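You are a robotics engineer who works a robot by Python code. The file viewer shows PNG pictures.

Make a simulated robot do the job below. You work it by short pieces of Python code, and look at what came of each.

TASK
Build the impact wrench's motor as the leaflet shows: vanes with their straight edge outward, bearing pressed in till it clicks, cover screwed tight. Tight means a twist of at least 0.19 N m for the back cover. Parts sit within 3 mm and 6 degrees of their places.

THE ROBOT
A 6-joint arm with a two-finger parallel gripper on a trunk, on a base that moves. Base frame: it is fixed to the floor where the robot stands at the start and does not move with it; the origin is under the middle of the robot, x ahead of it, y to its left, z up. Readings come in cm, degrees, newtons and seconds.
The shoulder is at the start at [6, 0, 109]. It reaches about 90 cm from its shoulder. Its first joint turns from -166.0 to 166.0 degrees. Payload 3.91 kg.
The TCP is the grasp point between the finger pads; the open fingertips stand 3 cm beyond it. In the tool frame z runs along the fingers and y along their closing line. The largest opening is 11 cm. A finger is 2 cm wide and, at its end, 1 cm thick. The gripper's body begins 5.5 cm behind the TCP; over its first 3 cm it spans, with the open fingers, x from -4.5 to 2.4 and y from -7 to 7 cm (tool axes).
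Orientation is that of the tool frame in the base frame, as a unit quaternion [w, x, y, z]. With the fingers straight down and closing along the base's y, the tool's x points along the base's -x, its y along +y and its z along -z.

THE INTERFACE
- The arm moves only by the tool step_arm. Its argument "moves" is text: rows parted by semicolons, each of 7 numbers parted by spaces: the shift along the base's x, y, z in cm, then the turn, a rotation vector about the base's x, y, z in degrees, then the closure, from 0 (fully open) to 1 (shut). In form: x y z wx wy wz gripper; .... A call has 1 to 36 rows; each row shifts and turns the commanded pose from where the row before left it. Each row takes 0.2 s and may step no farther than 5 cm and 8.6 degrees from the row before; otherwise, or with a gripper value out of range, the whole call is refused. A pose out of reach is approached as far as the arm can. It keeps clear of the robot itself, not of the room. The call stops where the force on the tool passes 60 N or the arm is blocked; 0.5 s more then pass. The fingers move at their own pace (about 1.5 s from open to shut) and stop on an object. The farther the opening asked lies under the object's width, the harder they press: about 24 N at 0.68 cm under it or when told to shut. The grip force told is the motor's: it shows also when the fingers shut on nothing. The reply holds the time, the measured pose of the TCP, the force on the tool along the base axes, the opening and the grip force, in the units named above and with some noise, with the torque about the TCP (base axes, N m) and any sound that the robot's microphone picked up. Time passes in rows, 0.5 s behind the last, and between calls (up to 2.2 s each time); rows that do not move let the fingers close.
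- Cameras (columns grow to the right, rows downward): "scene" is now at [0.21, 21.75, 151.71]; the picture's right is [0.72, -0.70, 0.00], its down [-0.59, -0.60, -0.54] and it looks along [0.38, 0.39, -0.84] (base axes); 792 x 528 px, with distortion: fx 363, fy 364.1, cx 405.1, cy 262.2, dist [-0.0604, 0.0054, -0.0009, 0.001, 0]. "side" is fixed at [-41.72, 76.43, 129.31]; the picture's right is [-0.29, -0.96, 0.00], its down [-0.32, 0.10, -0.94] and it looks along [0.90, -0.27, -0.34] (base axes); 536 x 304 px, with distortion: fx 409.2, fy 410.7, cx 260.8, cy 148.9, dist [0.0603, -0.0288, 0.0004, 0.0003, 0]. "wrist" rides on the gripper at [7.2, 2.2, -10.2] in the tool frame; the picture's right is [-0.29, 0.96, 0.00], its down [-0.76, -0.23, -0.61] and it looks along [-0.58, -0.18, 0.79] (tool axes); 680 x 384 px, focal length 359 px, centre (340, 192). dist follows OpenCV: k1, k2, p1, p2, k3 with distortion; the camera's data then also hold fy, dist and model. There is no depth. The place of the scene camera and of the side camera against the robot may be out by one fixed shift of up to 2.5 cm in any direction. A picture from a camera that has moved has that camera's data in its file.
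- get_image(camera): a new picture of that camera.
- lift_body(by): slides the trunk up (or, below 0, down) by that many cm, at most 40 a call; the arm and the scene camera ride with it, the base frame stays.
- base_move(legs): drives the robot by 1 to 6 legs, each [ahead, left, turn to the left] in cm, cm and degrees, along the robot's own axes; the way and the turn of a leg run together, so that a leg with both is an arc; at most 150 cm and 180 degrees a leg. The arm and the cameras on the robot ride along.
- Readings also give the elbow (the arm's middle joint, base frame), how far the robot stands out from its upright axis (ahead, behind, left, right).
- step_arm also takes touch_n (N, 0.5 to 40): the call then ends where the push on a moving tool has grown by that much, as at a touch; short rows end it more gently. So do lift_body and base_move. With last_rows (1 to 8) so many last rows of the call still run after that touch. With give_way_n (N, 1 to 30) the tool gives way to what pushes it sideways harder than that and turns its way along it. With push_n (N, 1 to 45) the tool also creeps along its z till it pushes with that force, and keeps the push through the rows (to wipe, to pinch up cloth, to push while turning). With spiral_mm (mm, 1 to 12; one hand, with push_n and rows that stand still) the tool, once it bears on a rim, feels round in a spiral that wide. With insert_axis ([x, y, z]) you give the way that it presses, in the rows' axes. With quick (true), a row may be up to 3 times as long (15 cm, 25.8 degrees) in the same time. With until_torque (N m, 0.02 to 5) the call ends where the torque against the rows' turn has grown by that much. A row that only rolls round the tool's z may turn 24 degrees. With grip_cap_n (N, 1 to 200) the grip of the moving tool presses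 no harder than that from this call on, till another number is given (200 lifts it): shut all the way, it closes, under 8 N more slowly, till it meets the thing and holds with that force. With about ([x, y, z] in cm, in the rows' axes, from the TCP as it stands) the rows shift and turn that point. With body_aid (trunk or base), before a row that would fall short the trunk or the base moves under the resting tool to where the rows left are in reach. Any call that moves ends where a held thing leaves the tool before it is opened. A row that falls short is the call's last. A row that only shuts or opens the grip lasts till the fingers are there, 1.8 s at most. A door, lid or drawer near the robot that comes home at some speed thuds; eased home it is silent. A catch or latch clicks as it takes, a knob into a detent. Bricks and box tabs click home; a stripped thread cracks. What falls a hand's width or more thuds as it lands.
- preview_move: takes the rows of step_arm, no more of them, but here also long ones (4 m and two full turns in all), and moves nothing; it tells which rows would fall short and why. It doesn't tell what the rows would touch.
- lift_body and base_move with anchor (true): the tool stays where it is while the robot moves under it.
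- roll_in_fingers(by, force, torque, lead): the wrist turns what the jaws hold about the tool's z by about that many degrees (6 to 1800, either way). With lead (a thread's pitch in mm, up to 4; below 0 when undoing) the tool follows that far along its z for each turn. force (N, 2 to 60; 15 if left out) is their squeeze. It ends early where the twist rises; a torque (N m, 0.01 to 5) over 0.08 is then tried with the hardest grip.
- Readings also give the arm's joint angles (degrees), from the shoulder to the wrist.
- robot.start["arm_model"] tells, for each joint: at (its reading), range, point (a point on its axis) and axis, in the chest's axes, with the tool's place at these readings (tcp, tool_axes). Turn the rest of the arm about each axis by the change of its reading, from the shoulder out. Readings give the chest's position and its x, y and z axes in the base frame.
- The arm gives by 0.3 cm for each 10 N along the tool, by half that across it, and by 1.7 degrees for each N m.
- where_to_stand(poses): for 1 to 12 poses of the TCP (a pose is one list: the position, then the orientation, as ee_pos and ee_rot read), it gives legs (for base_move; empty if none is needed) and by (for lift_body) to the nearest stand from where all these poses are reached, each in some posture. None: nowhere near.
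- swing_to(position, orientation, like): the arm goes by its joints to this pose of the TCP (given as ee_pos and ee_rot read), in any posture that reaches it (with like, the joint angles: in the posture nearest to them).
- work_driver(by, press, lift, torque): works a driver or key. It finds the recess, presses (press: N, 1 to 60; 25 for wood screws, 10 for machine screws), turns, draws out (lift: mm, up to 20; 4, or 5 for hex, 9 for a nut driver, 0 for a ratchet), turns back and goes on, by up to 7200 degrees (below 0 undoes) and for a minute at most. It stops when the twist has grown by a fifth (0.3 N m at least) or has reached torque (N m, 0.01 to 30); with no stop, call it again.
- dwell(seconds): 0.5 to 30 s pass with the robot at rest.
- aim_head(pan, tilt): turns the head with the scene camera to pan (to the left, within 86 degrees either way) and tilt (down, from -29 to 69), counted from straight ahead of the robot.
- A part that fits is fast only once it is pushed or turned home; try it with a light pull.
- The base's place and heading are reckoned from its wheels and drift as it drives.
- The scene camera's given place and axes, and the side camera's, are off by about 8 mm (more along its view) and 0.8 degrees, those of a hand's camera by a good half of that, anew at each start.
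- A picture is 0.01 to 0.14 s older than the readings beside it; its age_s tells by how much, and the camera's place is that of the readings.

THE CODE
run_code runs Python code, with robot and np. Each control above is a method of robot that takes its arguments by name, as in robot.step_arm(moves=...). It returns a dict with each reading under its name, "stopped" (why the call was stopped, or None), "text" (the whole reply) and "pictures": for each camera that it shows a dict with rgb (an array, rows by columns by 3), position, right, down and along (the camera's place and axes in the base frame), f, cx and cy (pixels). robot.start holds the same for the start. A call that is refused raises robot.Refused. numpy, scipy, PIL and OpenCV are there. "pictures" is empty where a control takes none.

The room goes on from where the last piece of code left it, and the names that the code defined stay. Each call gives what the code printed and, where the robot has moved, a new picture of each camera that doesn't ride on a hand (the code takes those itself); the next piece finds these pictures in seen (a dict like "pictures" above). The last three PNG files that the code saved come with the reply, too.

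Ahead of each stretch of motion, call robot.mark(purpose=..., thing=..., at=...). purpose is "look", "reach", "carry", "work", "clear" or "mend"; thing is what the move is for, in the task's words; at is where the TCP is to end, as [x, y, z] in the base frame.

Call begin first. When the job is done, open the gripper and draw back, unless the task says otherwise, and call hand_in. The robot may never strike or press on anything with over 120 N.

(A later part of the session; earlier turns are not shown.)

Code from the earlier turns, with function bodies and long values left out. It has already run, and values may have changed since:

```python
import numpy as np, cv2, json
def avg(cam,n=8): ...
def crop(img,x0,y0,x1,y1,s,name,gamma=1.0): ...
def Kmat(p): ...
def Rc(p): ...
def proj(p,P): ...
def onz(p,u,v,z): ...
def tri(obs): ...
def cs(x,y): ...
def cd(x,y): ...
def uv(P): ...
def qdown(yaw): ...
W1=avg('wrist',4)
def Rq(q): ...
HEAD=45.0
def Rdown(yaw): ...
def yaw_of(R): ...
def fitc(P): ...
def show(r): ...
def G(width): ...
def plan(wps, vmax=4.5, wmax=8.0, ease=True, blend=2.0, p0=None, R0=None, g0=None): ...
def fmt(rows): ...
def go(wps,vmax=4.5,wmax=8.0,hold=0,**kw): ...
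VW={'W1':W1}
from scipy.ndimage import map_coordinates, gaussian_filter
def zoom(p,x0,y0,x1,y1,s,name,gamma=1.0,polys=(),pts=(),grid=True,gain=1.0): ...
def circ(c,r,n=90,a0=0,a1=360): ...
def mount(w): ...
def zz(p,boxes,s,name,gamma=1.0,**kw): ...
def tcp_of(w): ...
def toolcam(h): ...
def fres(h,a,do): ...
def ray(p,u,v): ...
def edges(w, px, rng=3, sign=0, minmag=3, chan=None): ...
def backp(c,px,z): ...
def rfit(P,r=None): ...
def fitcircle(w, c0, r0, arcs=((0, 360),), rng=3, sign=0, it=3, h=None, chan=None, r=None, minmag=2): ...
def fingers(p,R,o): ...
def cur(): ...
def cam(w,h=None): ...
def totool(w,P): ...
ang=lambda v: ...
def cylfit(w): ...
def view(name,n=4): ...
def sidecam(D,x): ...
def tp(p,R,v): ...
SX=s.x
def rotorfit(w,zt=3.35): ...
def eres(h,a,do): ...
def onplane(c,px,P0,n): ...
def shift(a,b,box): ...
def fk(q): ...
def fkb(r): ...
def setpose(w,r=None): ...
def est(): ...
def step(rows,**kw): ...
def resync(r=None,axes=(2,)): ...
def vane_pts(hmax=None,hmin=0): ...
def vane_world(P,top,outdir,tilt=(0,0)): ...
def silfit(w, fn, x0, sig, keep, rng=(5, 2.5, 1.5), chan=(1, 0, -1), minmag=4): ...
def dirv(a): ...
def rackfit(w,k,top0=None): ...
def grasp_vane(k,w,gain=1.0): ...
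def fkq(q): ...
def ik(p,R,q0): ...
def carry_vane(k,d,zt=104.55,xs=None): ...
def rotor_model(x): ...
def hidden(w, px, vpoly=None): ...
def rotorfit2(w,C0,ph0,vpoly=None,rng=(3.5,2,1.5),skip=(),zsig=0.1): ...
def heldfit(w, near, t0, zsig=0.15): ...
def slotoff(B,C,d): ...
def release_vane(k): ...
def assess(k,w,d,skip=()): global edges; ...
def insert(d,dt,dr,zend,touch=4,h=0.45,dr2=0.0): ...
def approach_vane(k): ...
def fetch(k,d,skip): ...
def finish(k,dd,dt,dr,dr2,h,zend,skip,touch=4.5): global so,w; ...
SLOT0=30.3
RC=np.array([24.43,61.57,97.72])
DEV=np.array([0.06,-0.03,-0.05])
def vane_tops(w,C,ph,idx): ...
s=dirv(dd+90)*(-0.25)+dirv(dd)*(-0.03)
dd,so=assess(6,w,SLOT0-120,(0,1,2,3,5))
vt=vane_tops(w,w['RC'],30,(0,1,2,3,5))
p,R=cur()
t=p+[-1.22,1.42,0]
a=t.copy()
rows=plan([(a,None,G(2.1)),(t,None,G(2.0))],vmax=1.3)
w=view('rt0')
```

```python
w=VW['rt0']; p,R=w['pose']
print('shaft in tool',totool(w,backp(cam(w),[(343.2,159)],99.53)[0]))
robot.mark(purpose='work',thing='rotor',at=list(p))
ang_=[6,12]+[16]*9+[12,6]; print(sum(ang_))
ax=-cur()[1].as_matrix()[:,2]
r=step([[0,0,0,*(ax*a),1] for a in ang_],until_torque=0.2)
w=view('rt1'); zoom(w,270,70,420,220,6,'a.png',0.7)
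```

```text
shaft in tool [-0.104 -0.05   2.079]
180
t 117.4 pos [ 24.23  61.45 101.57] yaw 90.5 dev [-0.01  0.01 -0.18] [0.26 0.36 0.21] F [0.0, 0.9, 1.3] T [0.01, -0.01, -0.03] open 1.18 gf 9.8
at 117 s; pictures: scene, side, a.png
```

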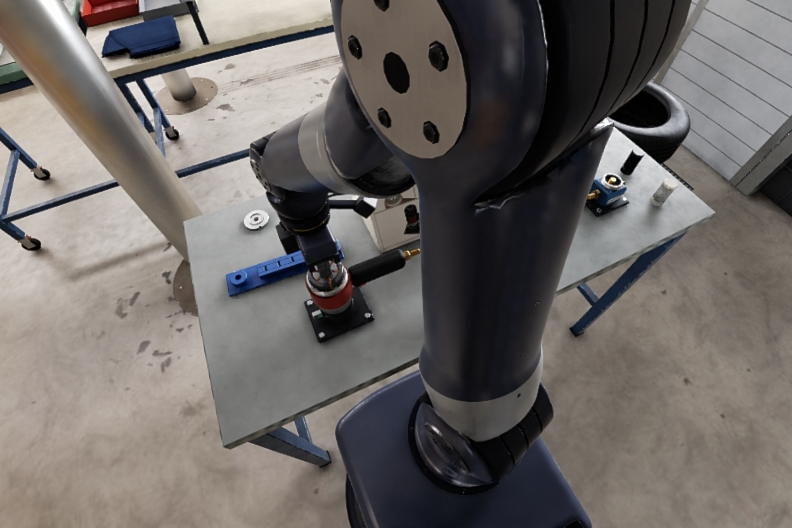

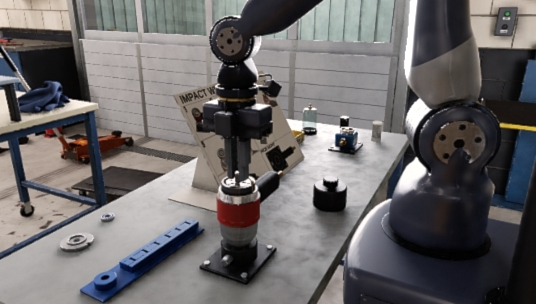

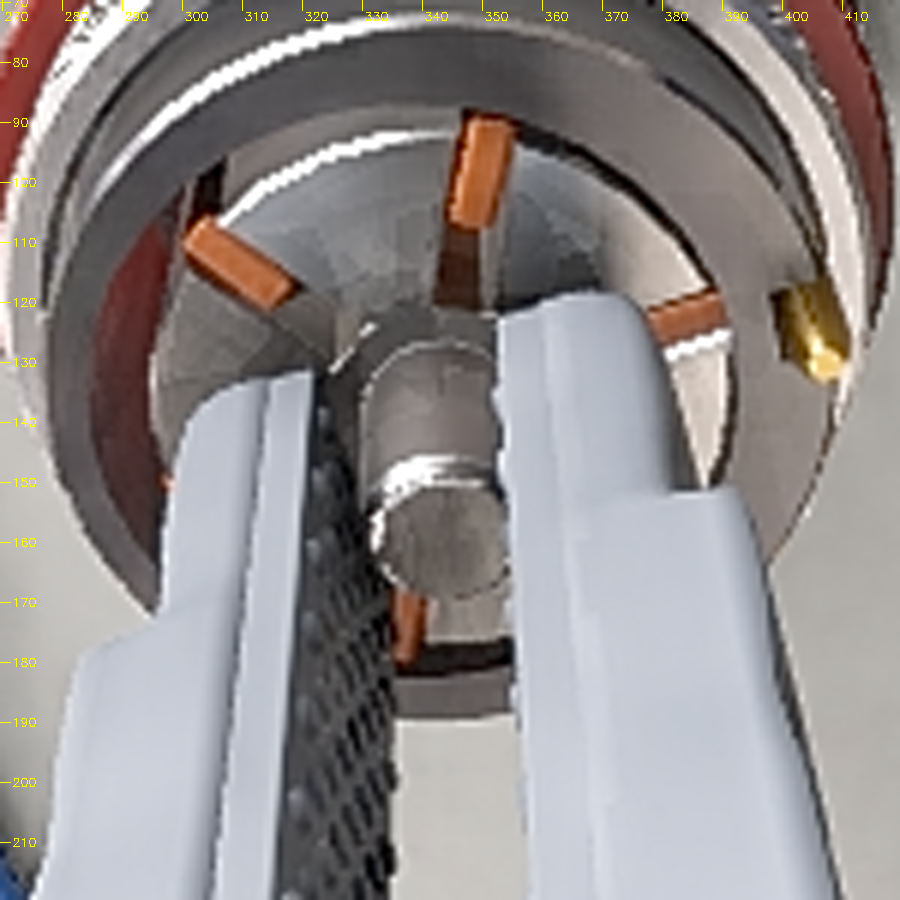

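```python
w=VW['rt1']; c=cam(w)
Cc=backp(c,[(343.6,159.6)],99.53)[0]; Cc[2]=97.75
for px in ((349.5,98.3),(309.8,113.5),(384,122)):
    q=backp(c,[px],97.75)[0]-Cc; print((ang(q)-HEAD)%360,np.linalg.norm(q))
a=np.mean([(ang(backp(c,[px],97.75)[0]-Cc)-HEAD+10)%60-10 for px in ((349.5,98.3),(309.8,113.5),(384,122))]); rem=30.4-a; print(a,rem)
ax=-cur()[1].as_matrix()[:,2]
r=step([[0,0,0,*(ax*rem*f),1] for f in (.2,.3,.3,.2)],until_torque=0.2,grip_cap_n=14)
w=view('rt2'); zoom(w,270,70,420,220,6,'a.png',0.7)
```

```text
245.9876024115809 1.942262951249334
303.47846058465274 1.9056515685672524
187.96089951587675 1.9805948732592353
5.808987504036797 24.591012495963202
t 118.4 pos [ 24.33  61.53 101.54] yaw 114.8 dev [ 0.08  0.1  -0.21] [-0.22  0.22 -0.1 ] F [0.4, -0.1, -0.8] T [-0.02, 0.01, -0.04] open 1.2 gf 14.5
at 118 s; pictures: scene, side, a.png
```

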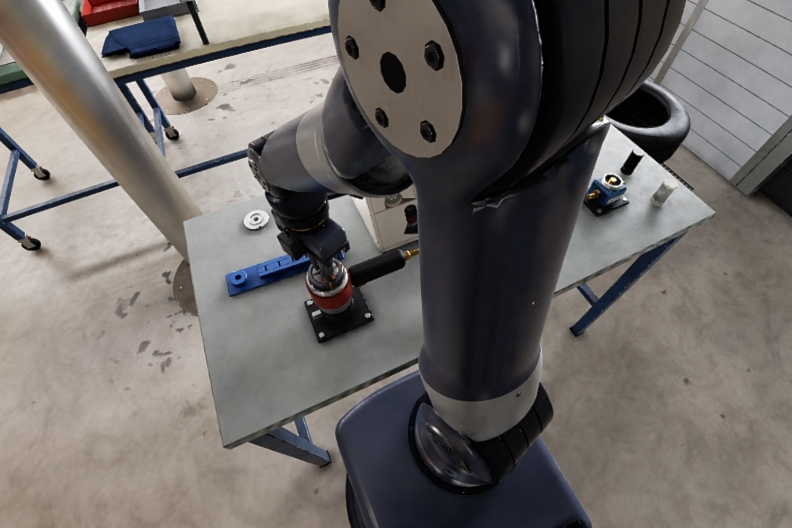

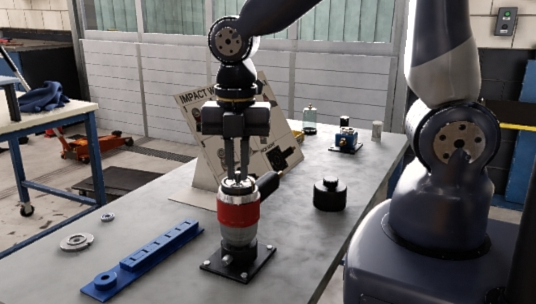

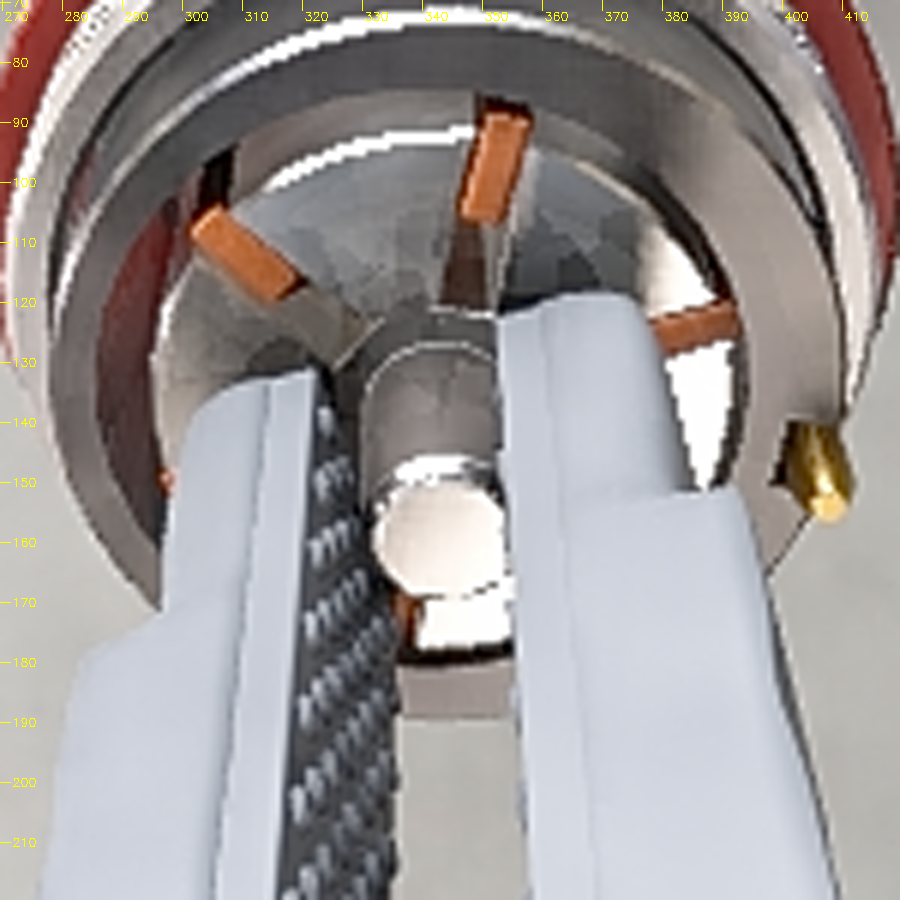

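```python
p,R=cur(); robot.mark(purpose='clear',thing='rotor',at=[p[0],p[1],105.2])
rows=np.r_[[[0,0,0,0,0,0,G(2.0)]],plan([(p+[0,0,1.5],None,G(2.2)),(p+[0,0,3.6],Rdown(92),G(4.5))],vmax=1.6,g0=G(2.0))]
r=step(rows,grip_cap_n=200)
w=view('rt3'); xr,Er,pl,er=rotorfit2(w,RC,28,skip=range(6)); print(xr,er); print(vane_tops(w,w['RC'],28,range(6)))
q=proj(cam(w),RC)[0].round().astype(int); zoom(w,q[0]-65,max(0,q[1]-65),q[0]+65,q[1]+65,8,'a.png',0.7,pts=Er)
```

```text
t 120.2 pos [ 24.25  61.52 105.17] yaw 92.2 dev [ 0.    0.09 -0.18] [-0.16  0.11  0.16] F [0.3, -0.2, -0.3] T [0.02, -0.02, 0.01] open 4.5 gf 0.0
[24.287 61.58  97.764 28.     0.19 ] 0.010968156987010591
[[ 0.    25.631  1.44   2.2  ]
 [ 1.    26.005  1.6    2.36 ]
 [ 2.    27.651  1.5    2.21 ]
 [ 3.    28.214  1.54   2.28 ]
 [ 4.    27.365  1.56   2.32 ]
 [ 5.    26.156  1.54   2.28 ]]
at 120 s; pictures: scene, side, a.png
```

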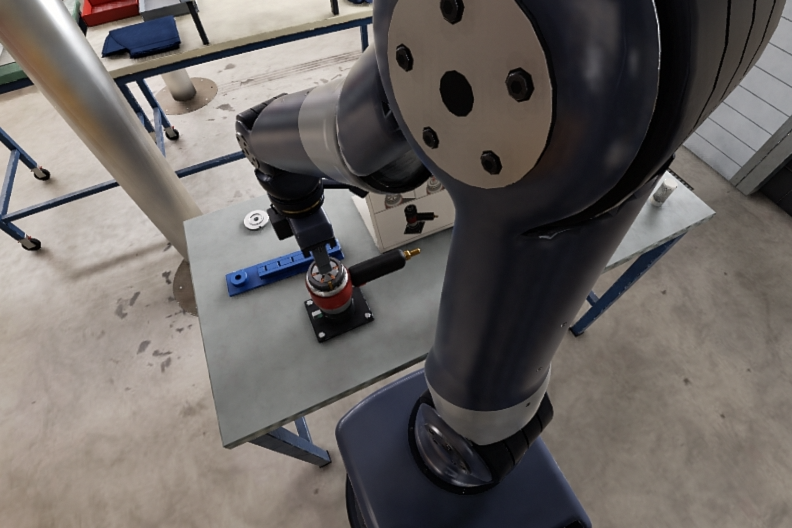

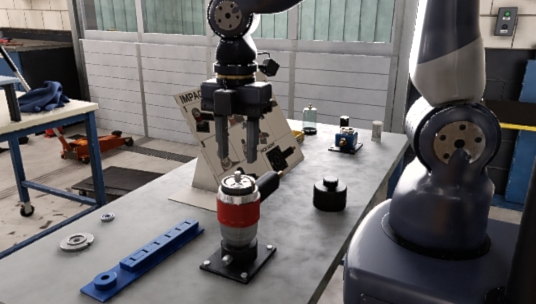

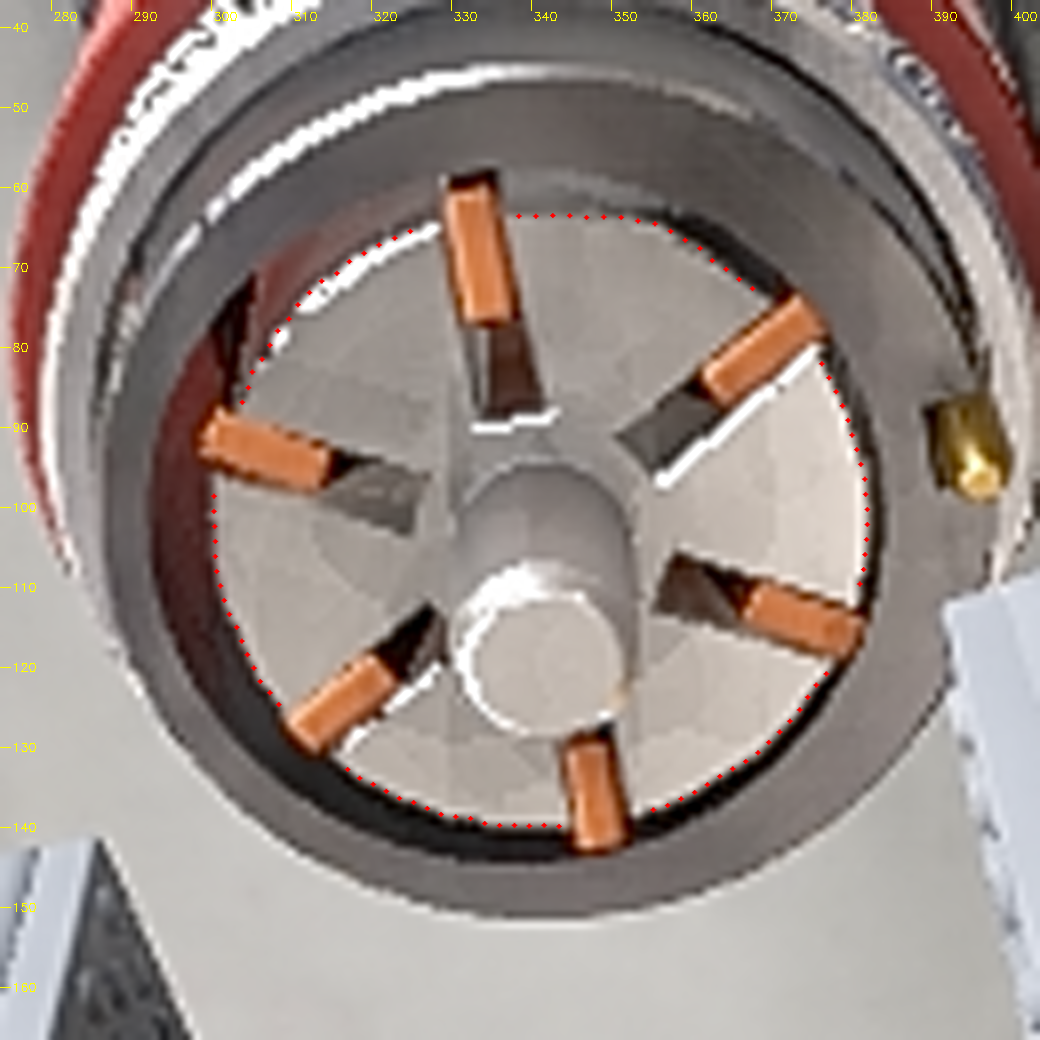

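```python
P0=backp(cam(VW['r1']),[(318,240)],82.4)[0]; print(P0, backp(cam(W1),[(474,181)],82.4))
PL=np.array([39.0,91.2,82.4])
robot.mark(purpose='reach',thing='end plate',at=[PL[0],PL[1],84.9])
p,R=cur(); m=p+(PL-p)*0.35; m[2]=103
t2=PL-(PL-p)*0.04; t2[2]=92; t=PL.copy(); t[2]=88.3
go([(m,Rdown(55),G(6.5)),(t2,Rdown(3),G(7.6)),(t,Rdown(0),G(7.6))],vmax=4.2,wmax=8.3)
w=view('p1'); zoom(w,0,0,680,300,2,'a.png',1.0); zoom(w,270,50,420,200,7,'b.png',1.3)
D4=avg('side',6); zoom(D4,45,195,130,265,12,'c.png',1.0)
```

```text
[39.452 91.249 82.4  ] [[38.962 91.209 82.4  ]]
t 124.1 pos [39.09 91.1  88.06] yaw -0.0 dev [ 0.09 -0.1  -0.24] [ 0.06  0.07 -0.02] F [0.1, -0.2, 0.0] T [0.03, 0.0, -0.03] open 7.6 gf 0.0
at 124 s; pictures: scene, side, a.png, b.png, c.png
```

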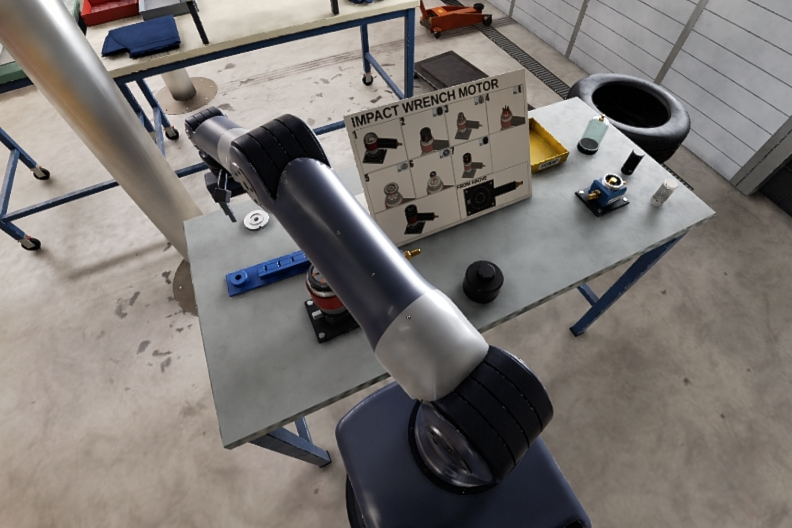

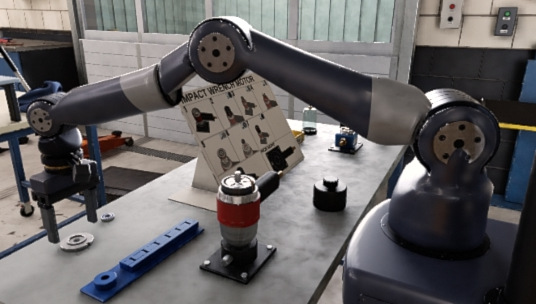

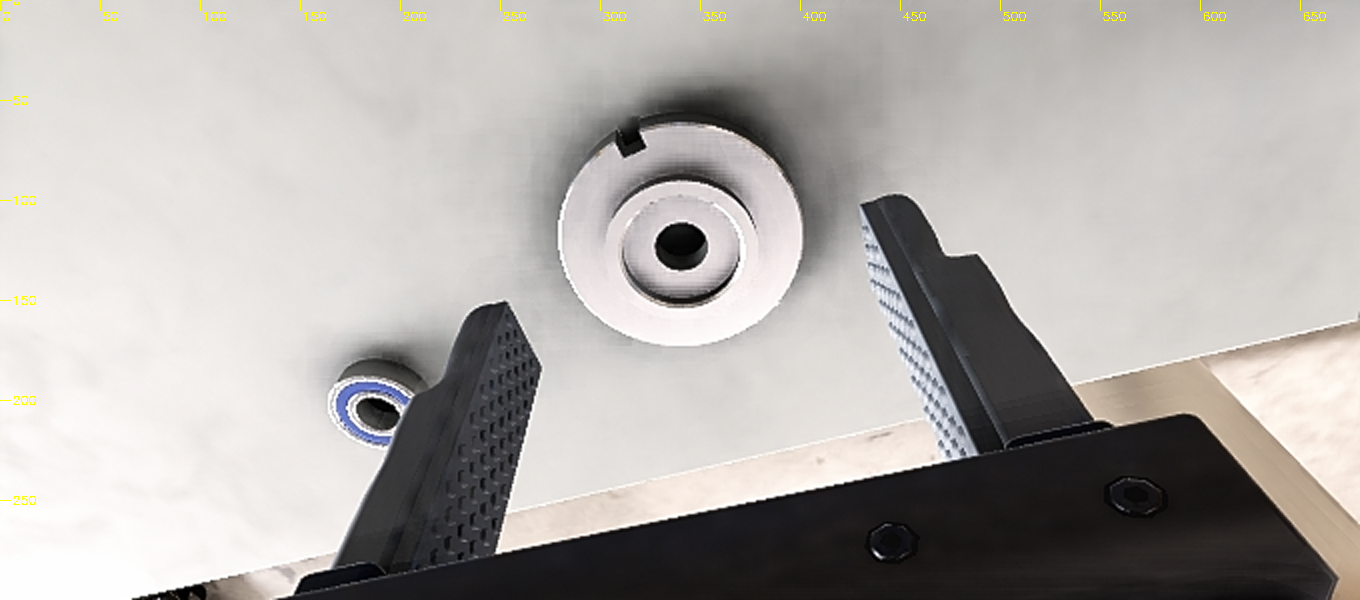

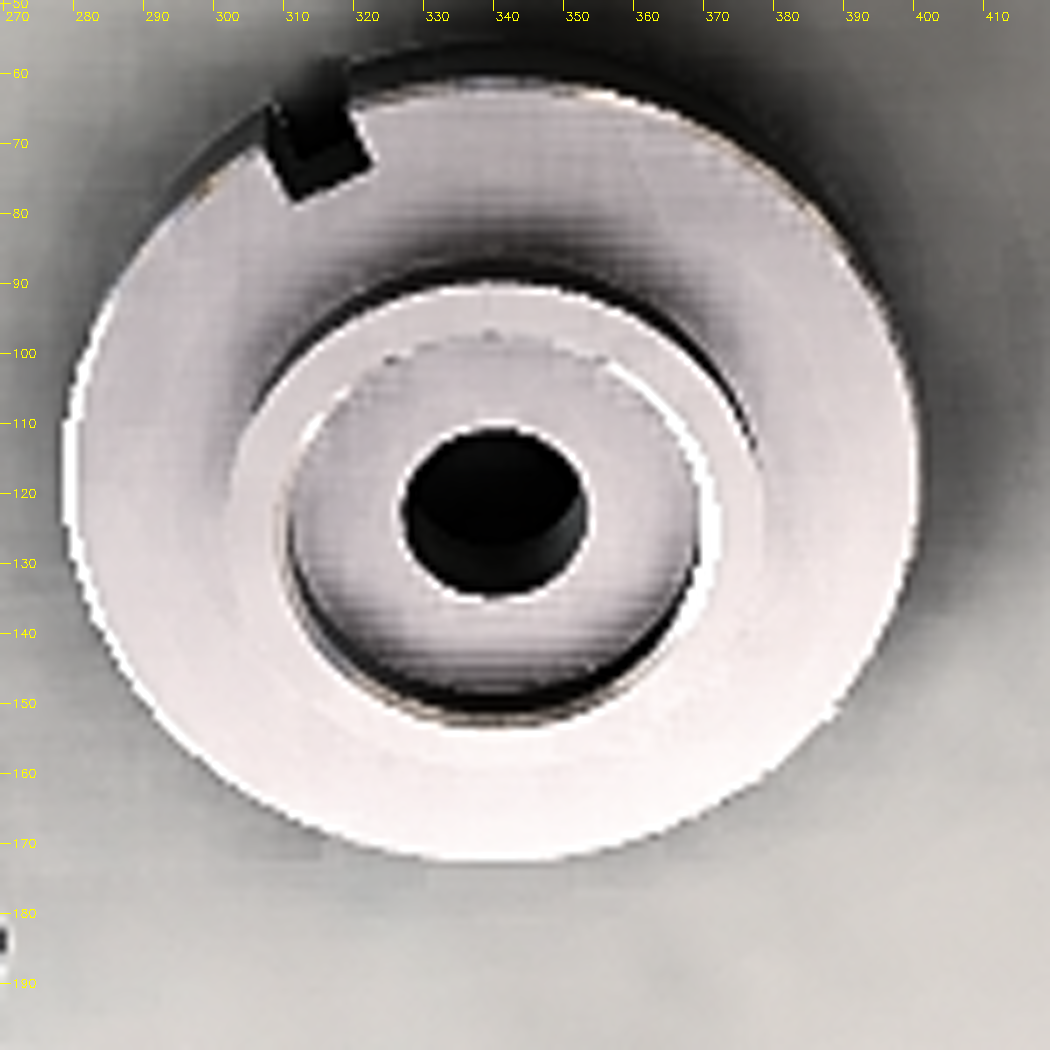

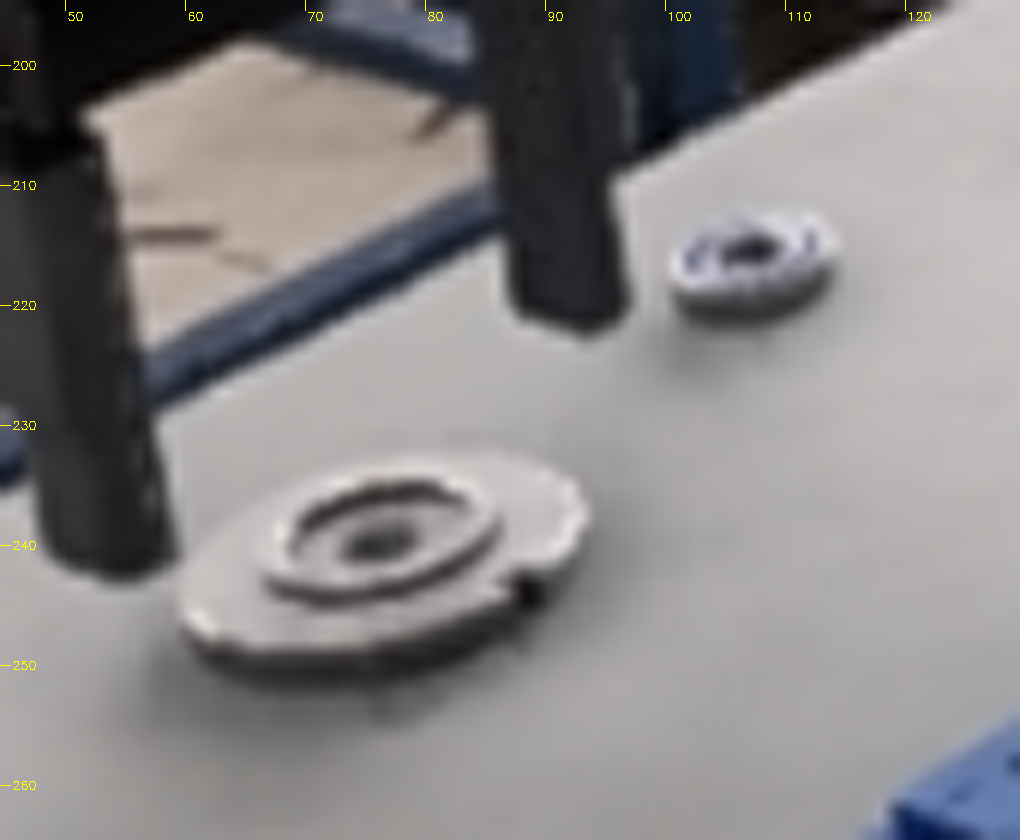

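```python
w=VW['p1']; c=cam(w)
for z in (82.2,82.4,82.6):
    h0=backp(c,[(340.3,122.6)],z)[0]
    ch,rh,e,Eh=fitcircle(w,h0,0.65,rng=3,sign=1)
    co,ro,e2,Eo=fitcircle(w,[*ch[:2],z],ch[0]*0+rh*4.62,arcs=((-60,130),),rng=4,sign=-1)
    n=backp(c,[(306.7,70.5),(311.8,78.7),(323,73),(319,64.3)],z)
    print(z,'hole',ch,round(rh,3),'outer',co,round(ro,3),round(e2,4),'notch',ang(n.mean(0)-ch)-HEAD,np.linalg.norm(n[1]-n[2]),np.linalg.norm(n[1:3,:2]-ch[:2],axis=1))
z=82.4
for dz in (0.2,0.3,0.4):
    print('pocket',dz,rfit(backp(c,np.array([(309.7,124),(316,107),(326,100),(340,97.3),(356,100.7),(367,110),(371.3,124),(365,142),(353,151),(340,153.5),(325,150),(314,140)]),z+dz)),'boss',rfit(backp(c,np.array([(302.3,118),(309,104.7),(322,94),(340,90),(358,93.5),(372,105),(378.3,120)]),z+dz)))
for dz in (0.4,0.5,0.6): print('bottom',dz,rfit(backp(c,np.array([(307,65),(319,58.7),(340,55.6),(360,58.3)]),z-dz),3.0))
zoom(w,155,170,220,230,14,'a.png',1.0)
Dc=sidecam(D4,SX); print(tri([(c,340.3,122.6),(Dc,76.2,240)]),tri([(c,186.5,205),(Dc,107.2,215.4)]))
```

```text
82.2 hole [39.476 91.172 82.2  ] 0.667 outer [39.454 91.132 82.2  ] 3.082 0.0065 notch -172.90281732890142 0.5942425895228953 [2.646 2.677]
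82.4 hole [39.387 91.123 82.4  ] 0.659 outer [39.366 91.084 82.4  ] 3.044 0.0066 notch -172.90530615616098 0.5870450622199849 [2.614 2.645]
82.6 hole [39.298 91.075 82.6  ] 0.651 outer [39.277 91.036 82.6  ] 3.007 0.0065 notch -172.90485659156417 0.5798475349170663 [2.582 2.613]
pocket 0.2 (array([39.467, 91.17 ]), np.float64(1.548753835533406), np.float64(0.01183924524168789)) boss (array([39.481, 91.171]), np.float64(1.9096913198727294), np.float64(0.006262427390806735))
pocket 0.3 (array([39.421, 91.145]), np.float64(1.5391351314766244), np.float64(0.011764348634093813)) boss (array([39.435, 91.147]), np.float64(1.897837440956947), np.float64(0.00622587508583039))
pocket 0.4 (array([39.376, 91.12 ]), np.float64(1.5295165247316607), np.float64(0.011689470637449517)) boss (array([39.39 , 91.122]), np.float64(1.8859835926893276), np.float64(0.006189286466043109))
bottom 0.4 (array([39.216, 91.04 ]), 3.0, np.float64(0.008399566908953382))
bottom 0.5 (array([39.243, 91.052]), 3.0, np.float64(0.008638647739799055))
bottom 0.6 (array([39.269, 91.065]), 3.0, np.float64(0.008894489503241898))
(array([39.274, 91.233, 82.602]), [0.1660742731142917, 0.1660742731142766]) (array([47.698, 85.854, 82.927]), [0.18021211665314474, 0.18021211665312384])
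at 124 s; pictures: a.png
```

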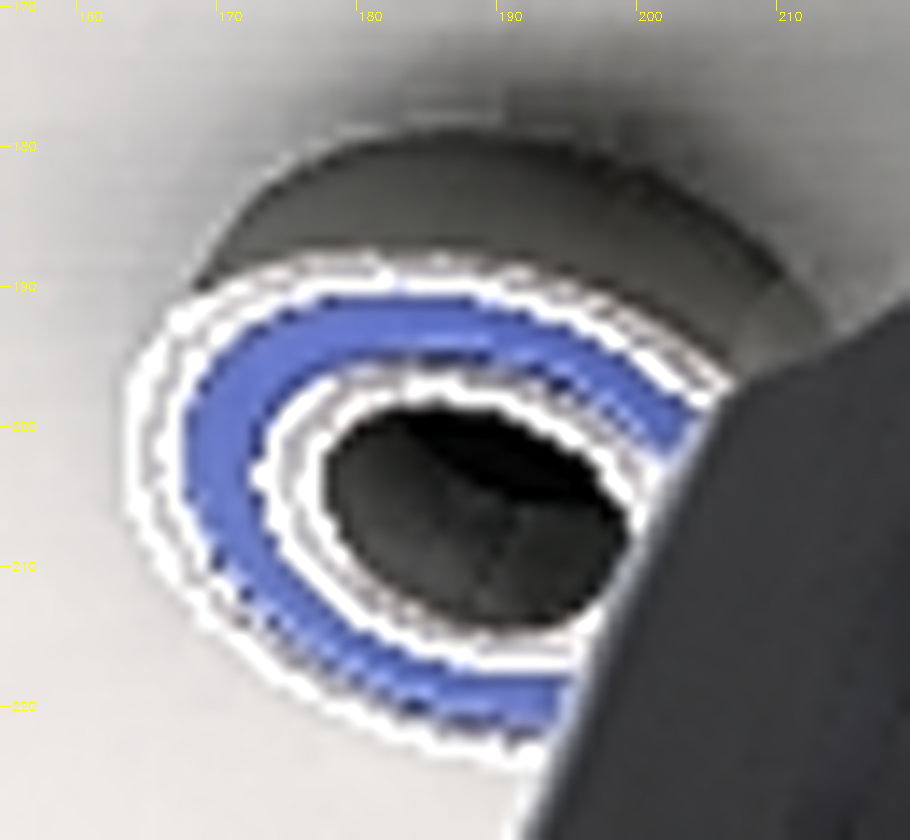

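```python
p,R=w['pose']; d=np.array([39.28,91.05,85.08])-p; print(d)
rows=[[d[0]*.6,d[1]*.6,-0.5,0,0,0,G(7.3)],[d[0]*.4,d[1]*.4,-0.5,0,0,0,G(7.1)]]+[[0,0,(d[2]+1.4)/4,0,0,0,G(7.0)]]*4+[[0,0,-0.2,0,0,0,G(7.0)]]*2
r=step(rows,touch_n=3)
if r['stopped']: resync()
def platefit(w,C0,z=None):
    c=cam(w); a=ang(-w['pose'][1].as_matrix()[:2,0])-17
    ch,rh,e,Eh=fitcircle(w,C0,0.65,rng=4,sign=1)
    co,ro,e2,Eo=fitcircle(w,ch,rh*4.62,arcs=((a-65,a+65),),rng=4,sign=0)
    # slide along the ray until the outer radius is 3.0
    o=np.array(c['position']); k=0.651/rh
    return o+(ch-o)*k,o+(co-o)*k,ro*k,np.r_[Eh,Eo]
w=view('p2'); ch,co,ro,E=platefit(w,[39.29,91.06,82.6]); print(ch,co,ro,'tool',totool(w,ch))
zoom(w,240,70,450,230,5,'a.png',1.2,pts=E)
D4=avg('side',6); zoom(D4,45,205,130,275,12,'c.png',1.0)
```

```text
[ 0.194 -0.053 -2.981]
t 126.1 pos [39.3  91.2  85.28] yaw 0.1 dev [ 0.1   0.05 -0.04] [-0.16  0.06  0.08] F [-0.9, 0.7, 0.3] T [-0.04, -0.01, 0.0] open 7.0 gf 0.0
[39.232 91.135 82.666] [39.214 91.109 82.666] 2.9933330160787306 tool [0.085 0.003 2.615]
at 126 s; pictures: scene, side, a.png, c.png
```

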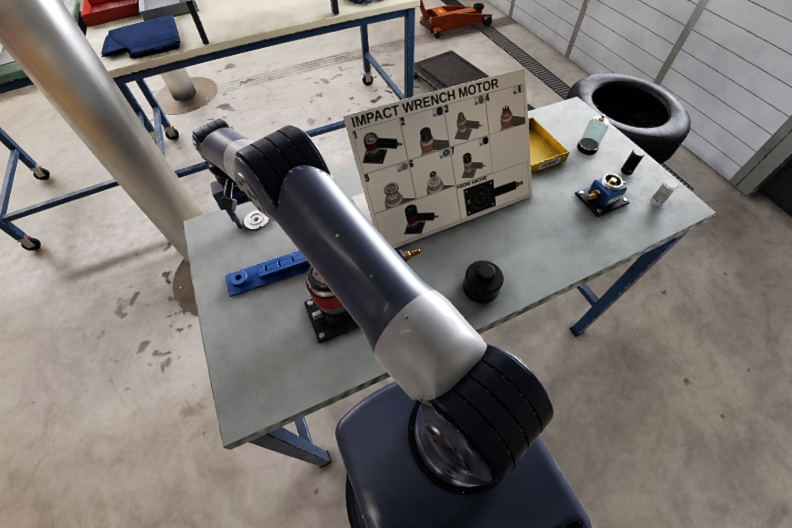

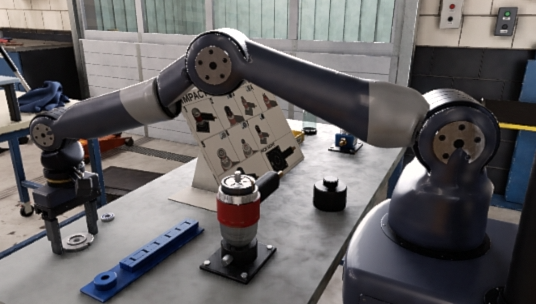

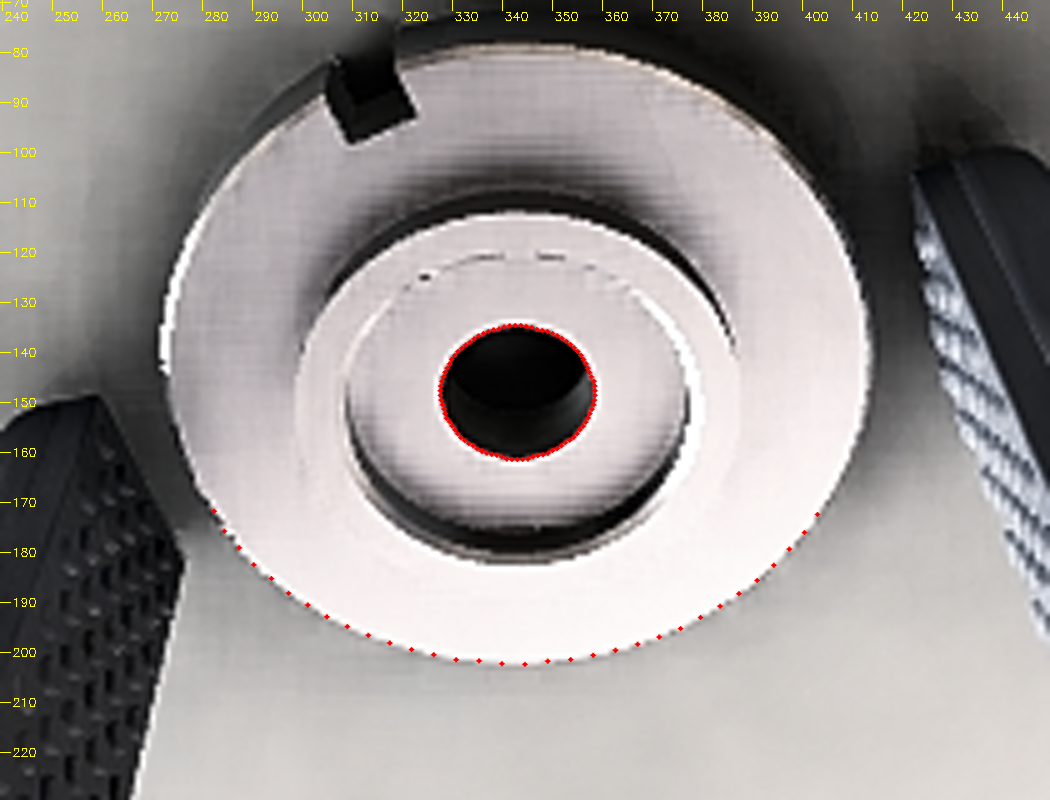

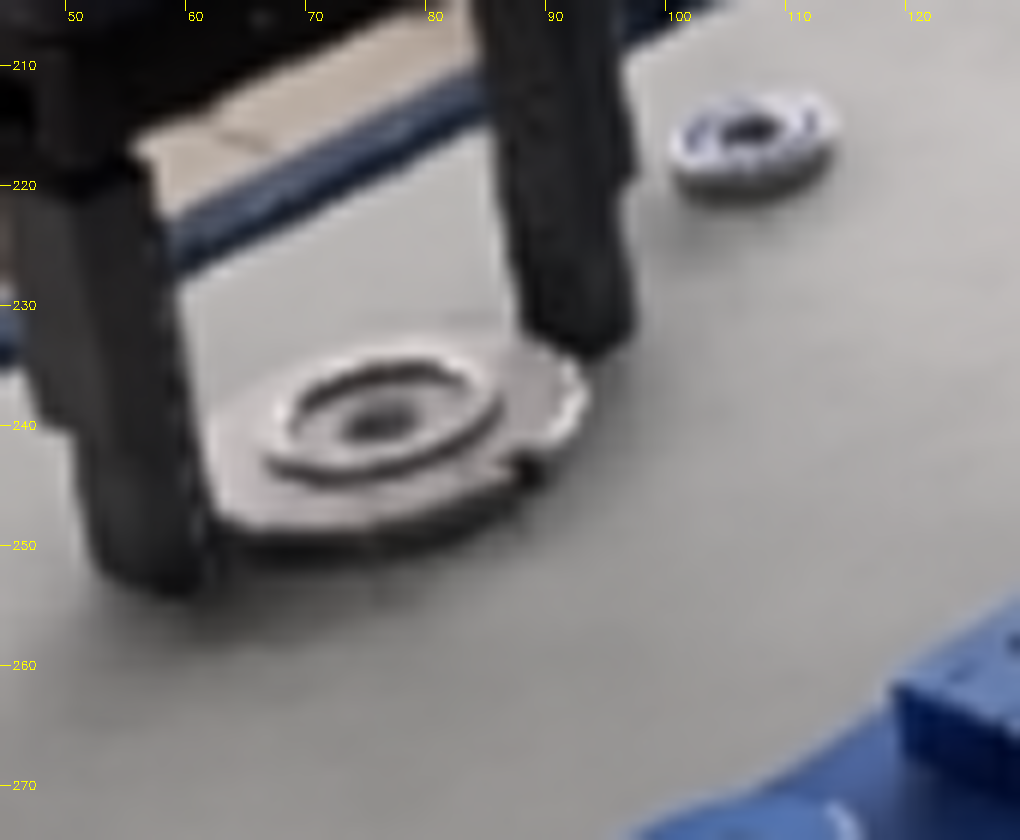

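```python
r=step([[0,0,-0.14,0,0,0,G(6.7)],[0,0,0,0,0,0,1]])
w=view('p3'); ch,co,ro,E=platefit(w,[39.25,91.12,82.65]); print(ch,co,ro,'tool',totool(w,ch))
zoom(w,240,70,450,230,5,'a.png',1.2,pts=E)
```

```text
t 127.2 pos [39.33 91.11 85.08] yaw 0.0 dev [ 0.13 -0.04 -0.1 ] [0.26 0.24 0.03] F [0.1, -0.2, 2.4] T [0.0, 0.03, 0.02] open 5.85 gf 24.1
[39.323 91.083 82.598] [39.307 91.059 82.598] 2.9969557750610036 tool [ 0.022 -0.033  2.48 ]
at 127 s; pictures: scene, side, a.png
```

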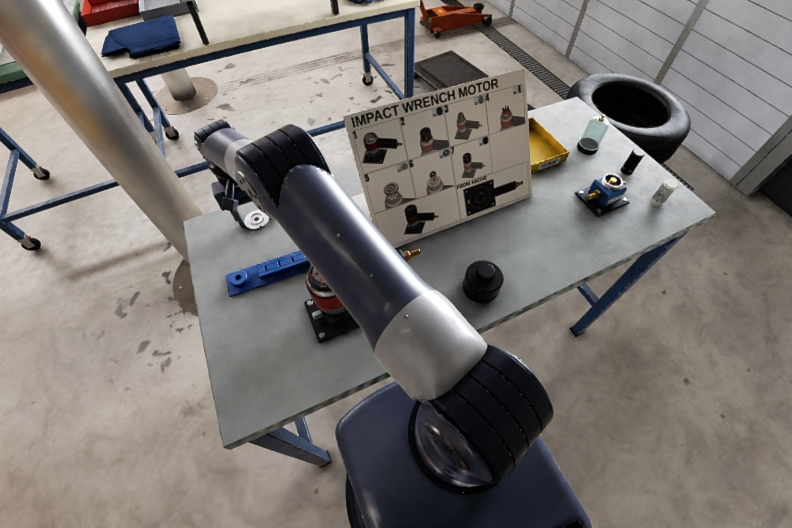

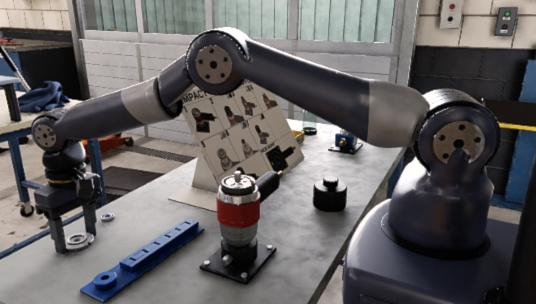

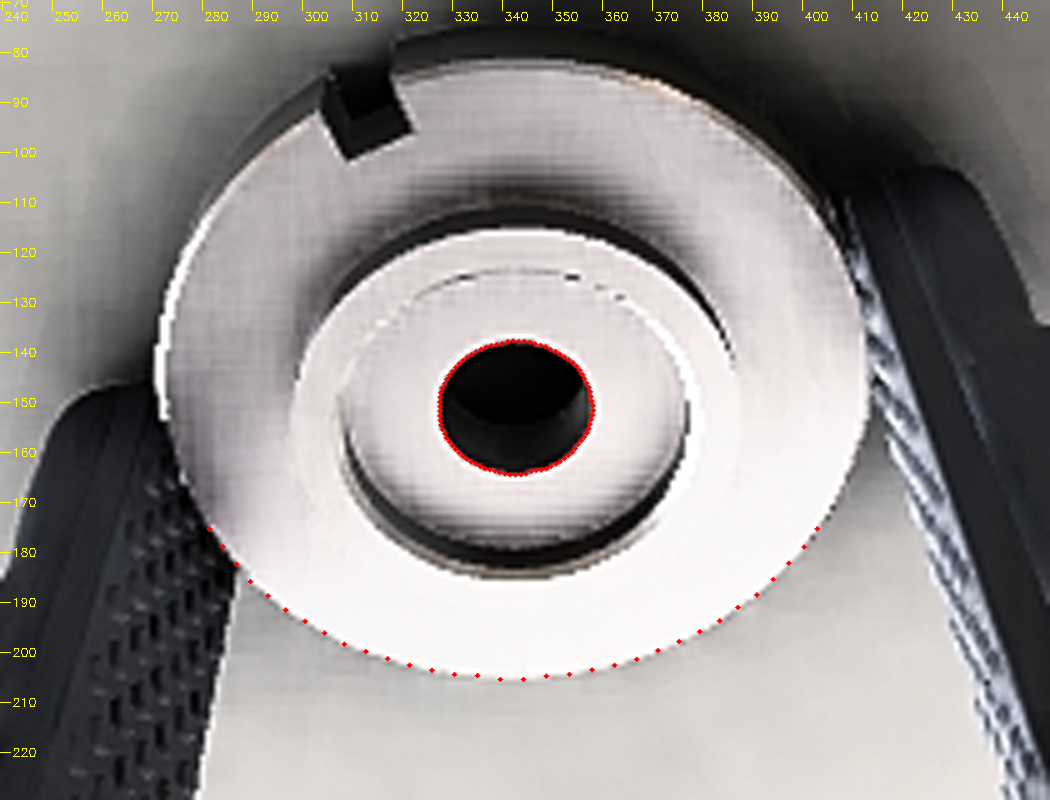

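```python
n=backp(cam(w),[(303.3,92.5),(309.3,102),(322.3,95.7),(317.7,85.7)],ch[2]); nd=ang(n.mean(0)-ch)-HEAD; print('notch',nd)
# pin direction from earlier views
for k,px in (('r6',(317.3,48.8)),('rt3',(396.2,96.8)),('v5_r',(367,100.5))):
    ww=VW[k]; C=ww.get('RC',np.array([24.47,61.5,97.7])); q=backp(cam(ww),[px],98.25)[0]-C; print(k,(ang(q)-HEAD)%360,np.linalg.norm(q[:2]))
yawp=yaw_of(w['pose'][1])+(-179.3-nd); print(yawp)
HC=np.array([24.42,61.57,97.72])
p,R=cur(); t=HC-DEV; t[2]=103.3
robot.mark(purpose='carry',thing='end plate',at=[HC[0],HC[1],100.9])
p1=p+[0,0,2.0]
a=plan([(p1,None,1)],vmax=1.0,ease=False)
m1=p+(t-p)*0.2; m1[2]=96; m2=p+(t-p)*0.65; m2[2]=104.3; m3=t.copy(); m3[2]=104.6
b=plan([(m1,Rdown(yawp*.3),1),(m2,Rdown(yawp*.8),1),(m3,Rdown(yawp),1)],vmax=3.6,p0=p1,R0=R,g0=1)
r=step(np.r_[a,b,[[0,0,-0.8,0,0,0,1],[0,0,-0.5,0,0,0,1]]])
w=view('p4'); zoom(w,255,20,435,220,5,'a.png',0.9)
D4=avg('side',6); zoom(D4,205,145,270,205,12,'b.png',0.8)
```

```text
notch -172.7179578111406
r6 182.00461464079677 2.813016330953102
rt3 177.4477262734011 2.8914598296478378
v5_r 180.8038179863947 2.7719984958130897
-6.552798576900216
t 131.7 pos [ 24.35  61.73 103.32] yaw -6.2 dev [-0.01  0.13  0.02] [ 0.25 -0.02  0.33] F [-1.0, -0.5, -0.6] T [0.03, 0.0, 0.01] open 5.85 gf 24.4
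at 132 s; pictures: scene, side, a.png, b.png
```

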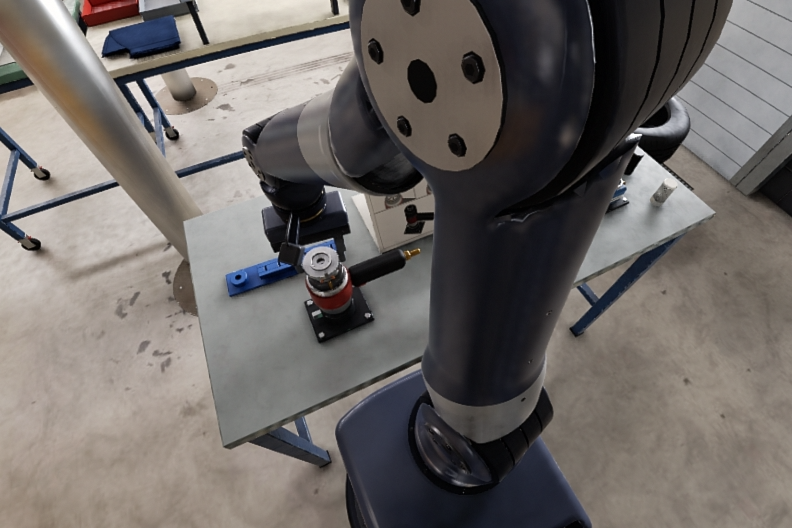

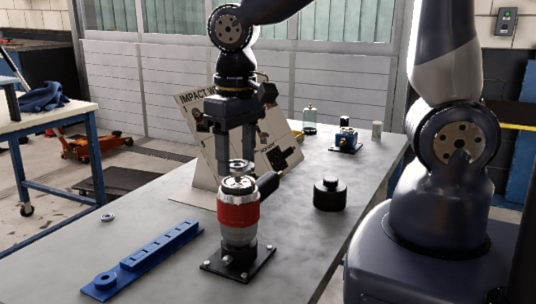

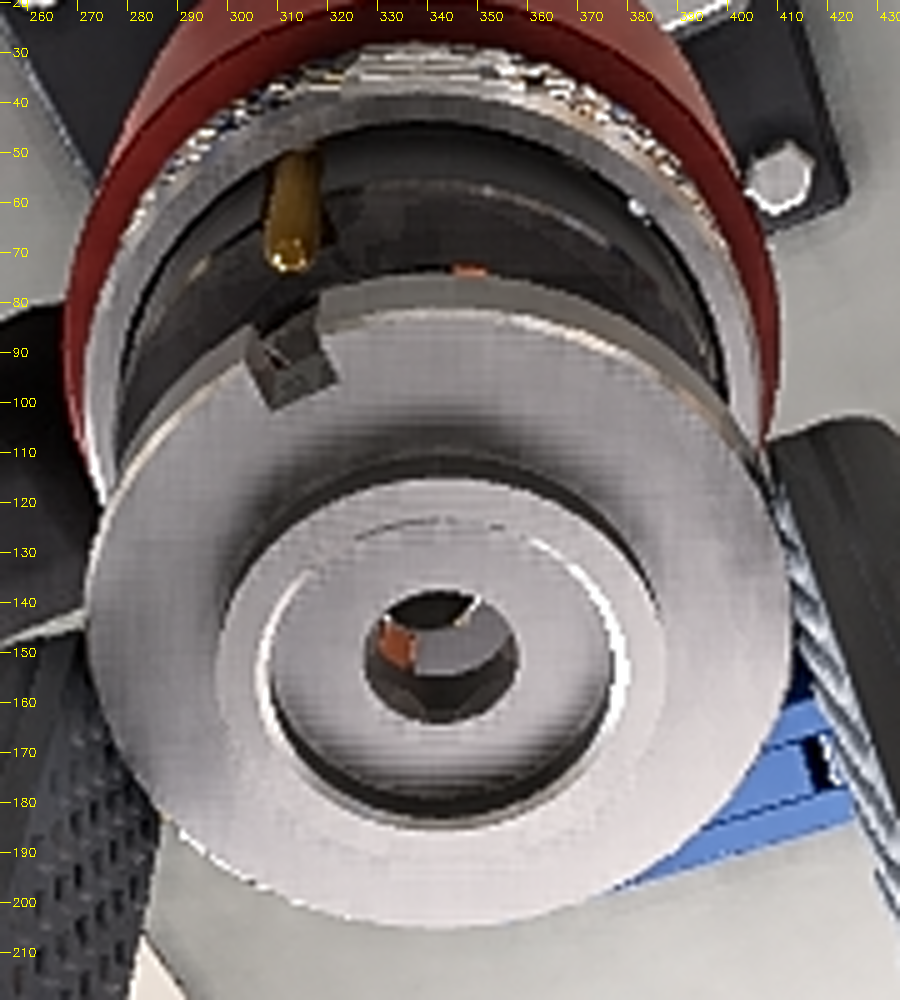

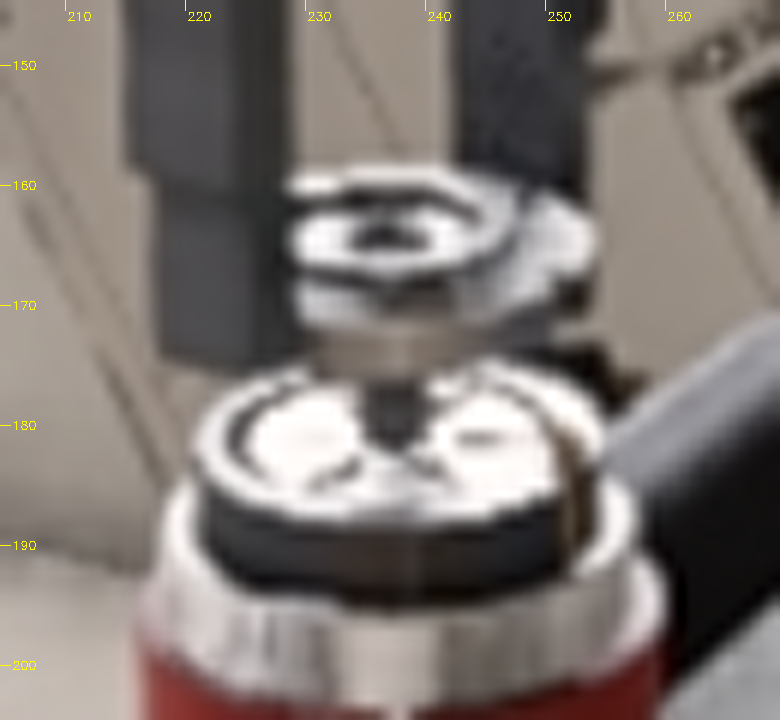

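```python
def rimfit(w,C0=None,z=96.35,r=3.19,span=85,rng=4):
    c=cam(w); C0=HC if C0 is None else C0; a=ang(np.array(c['position'])-C0); cc=np.array([C0[0],C0[1],z])
    for rg in (rng,2,1.5):
        th=np.arange(a-span,a+span,3.0); px=proj(c,np.c_[cc[0]+r*np.cos(np.radians(th)),cc[1]+r*np.sin(np.radians(th)),np.full(len(th),z)])
        t=px[1]-px[0]; out=np.sign(np.array([t[1],-t[0]])@(px[0]-proj(c,cc)[0]))
        E=edges(w,px,rg,out,minmag=6); P=backp(c,E,z)
        ok=np.abs((np.degrees(np.arctan2(P[:,1]-cc[1],P[:,0]-cc[0]))-225.5+180)%360-180)>10; E=E[ok]; P=P[ok]
        xy,_,e=rfit(P,r); cc[:2]=xy
    return cc,rfit(P)[1],e,E
for k in ('r6','v2_s0','v2_r','v5_s0','v5_r','rt3','p4'):
    cc,rf,e,E=rimfit(VW[k]); print(k,cc,round(rf,3),round(e,4),'rotor',VW[k].get('RC'))
w=VW['p4']; ch,co,ro,E2=platefit(w,tp(*w['pose'],(0.02,-0.03,2.48))); print('plate',ch,co,ro,totool(w,ch))
n=backp(cam(w),[(303.3,92.5),(309.3,102),(322.3,95.7),(317.7,85.7)],ch[2]); print('notch',(ang(n.mean(0)-ch)-HEAD)%360)
q=backp(cam(w),[(312.3,70)],98.25)[0]; print('pin',q,(ang(q-cc)-HEAD)%360,np.linalg.norm((q-cc)[:2]))
zoom(w,255,20,435,220,5,'a.png',0.9,pts=np.r_[E,E2])
```

```text
r6 [24.521 61.502 96.35 ] 3.172 0.0069 rotor None
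v2_s0 [24.533 61.533 96.35 ] 3.185 0.005 rotor [24.477 61.566 97.629]
v2_r [24.537 61.507 96.35 ] 3.183 0.005 rotor [24.466 61.559 97.727]
v5_s0 [24.435 61.404 96.35 ] 3.234 0.014 rotor [24.36  61.583 97.801]
v5_r [24.458 61.44  96.35 ] 3.229 0.0167 rotor [24.398 61.642 97.685]
rt3 [24.475 61.546 96.35 ] 3.225 0.0218 rotor [24.287 61.58  97.764]
p4 [24.441 61.589 96.35 ] 3.196 0.0034 rotor None
plate [ 24.278  61.667 100.977] [ 24.259  61.649 100.977] 2.9674331057473458 [ 0.104 -0.009  2.342]
notch 181.02906489584387
pin [22.461 59.521 98.25 ] 181.23859282124053 2.863397509232612
at 132 s; pictures: a.png
```

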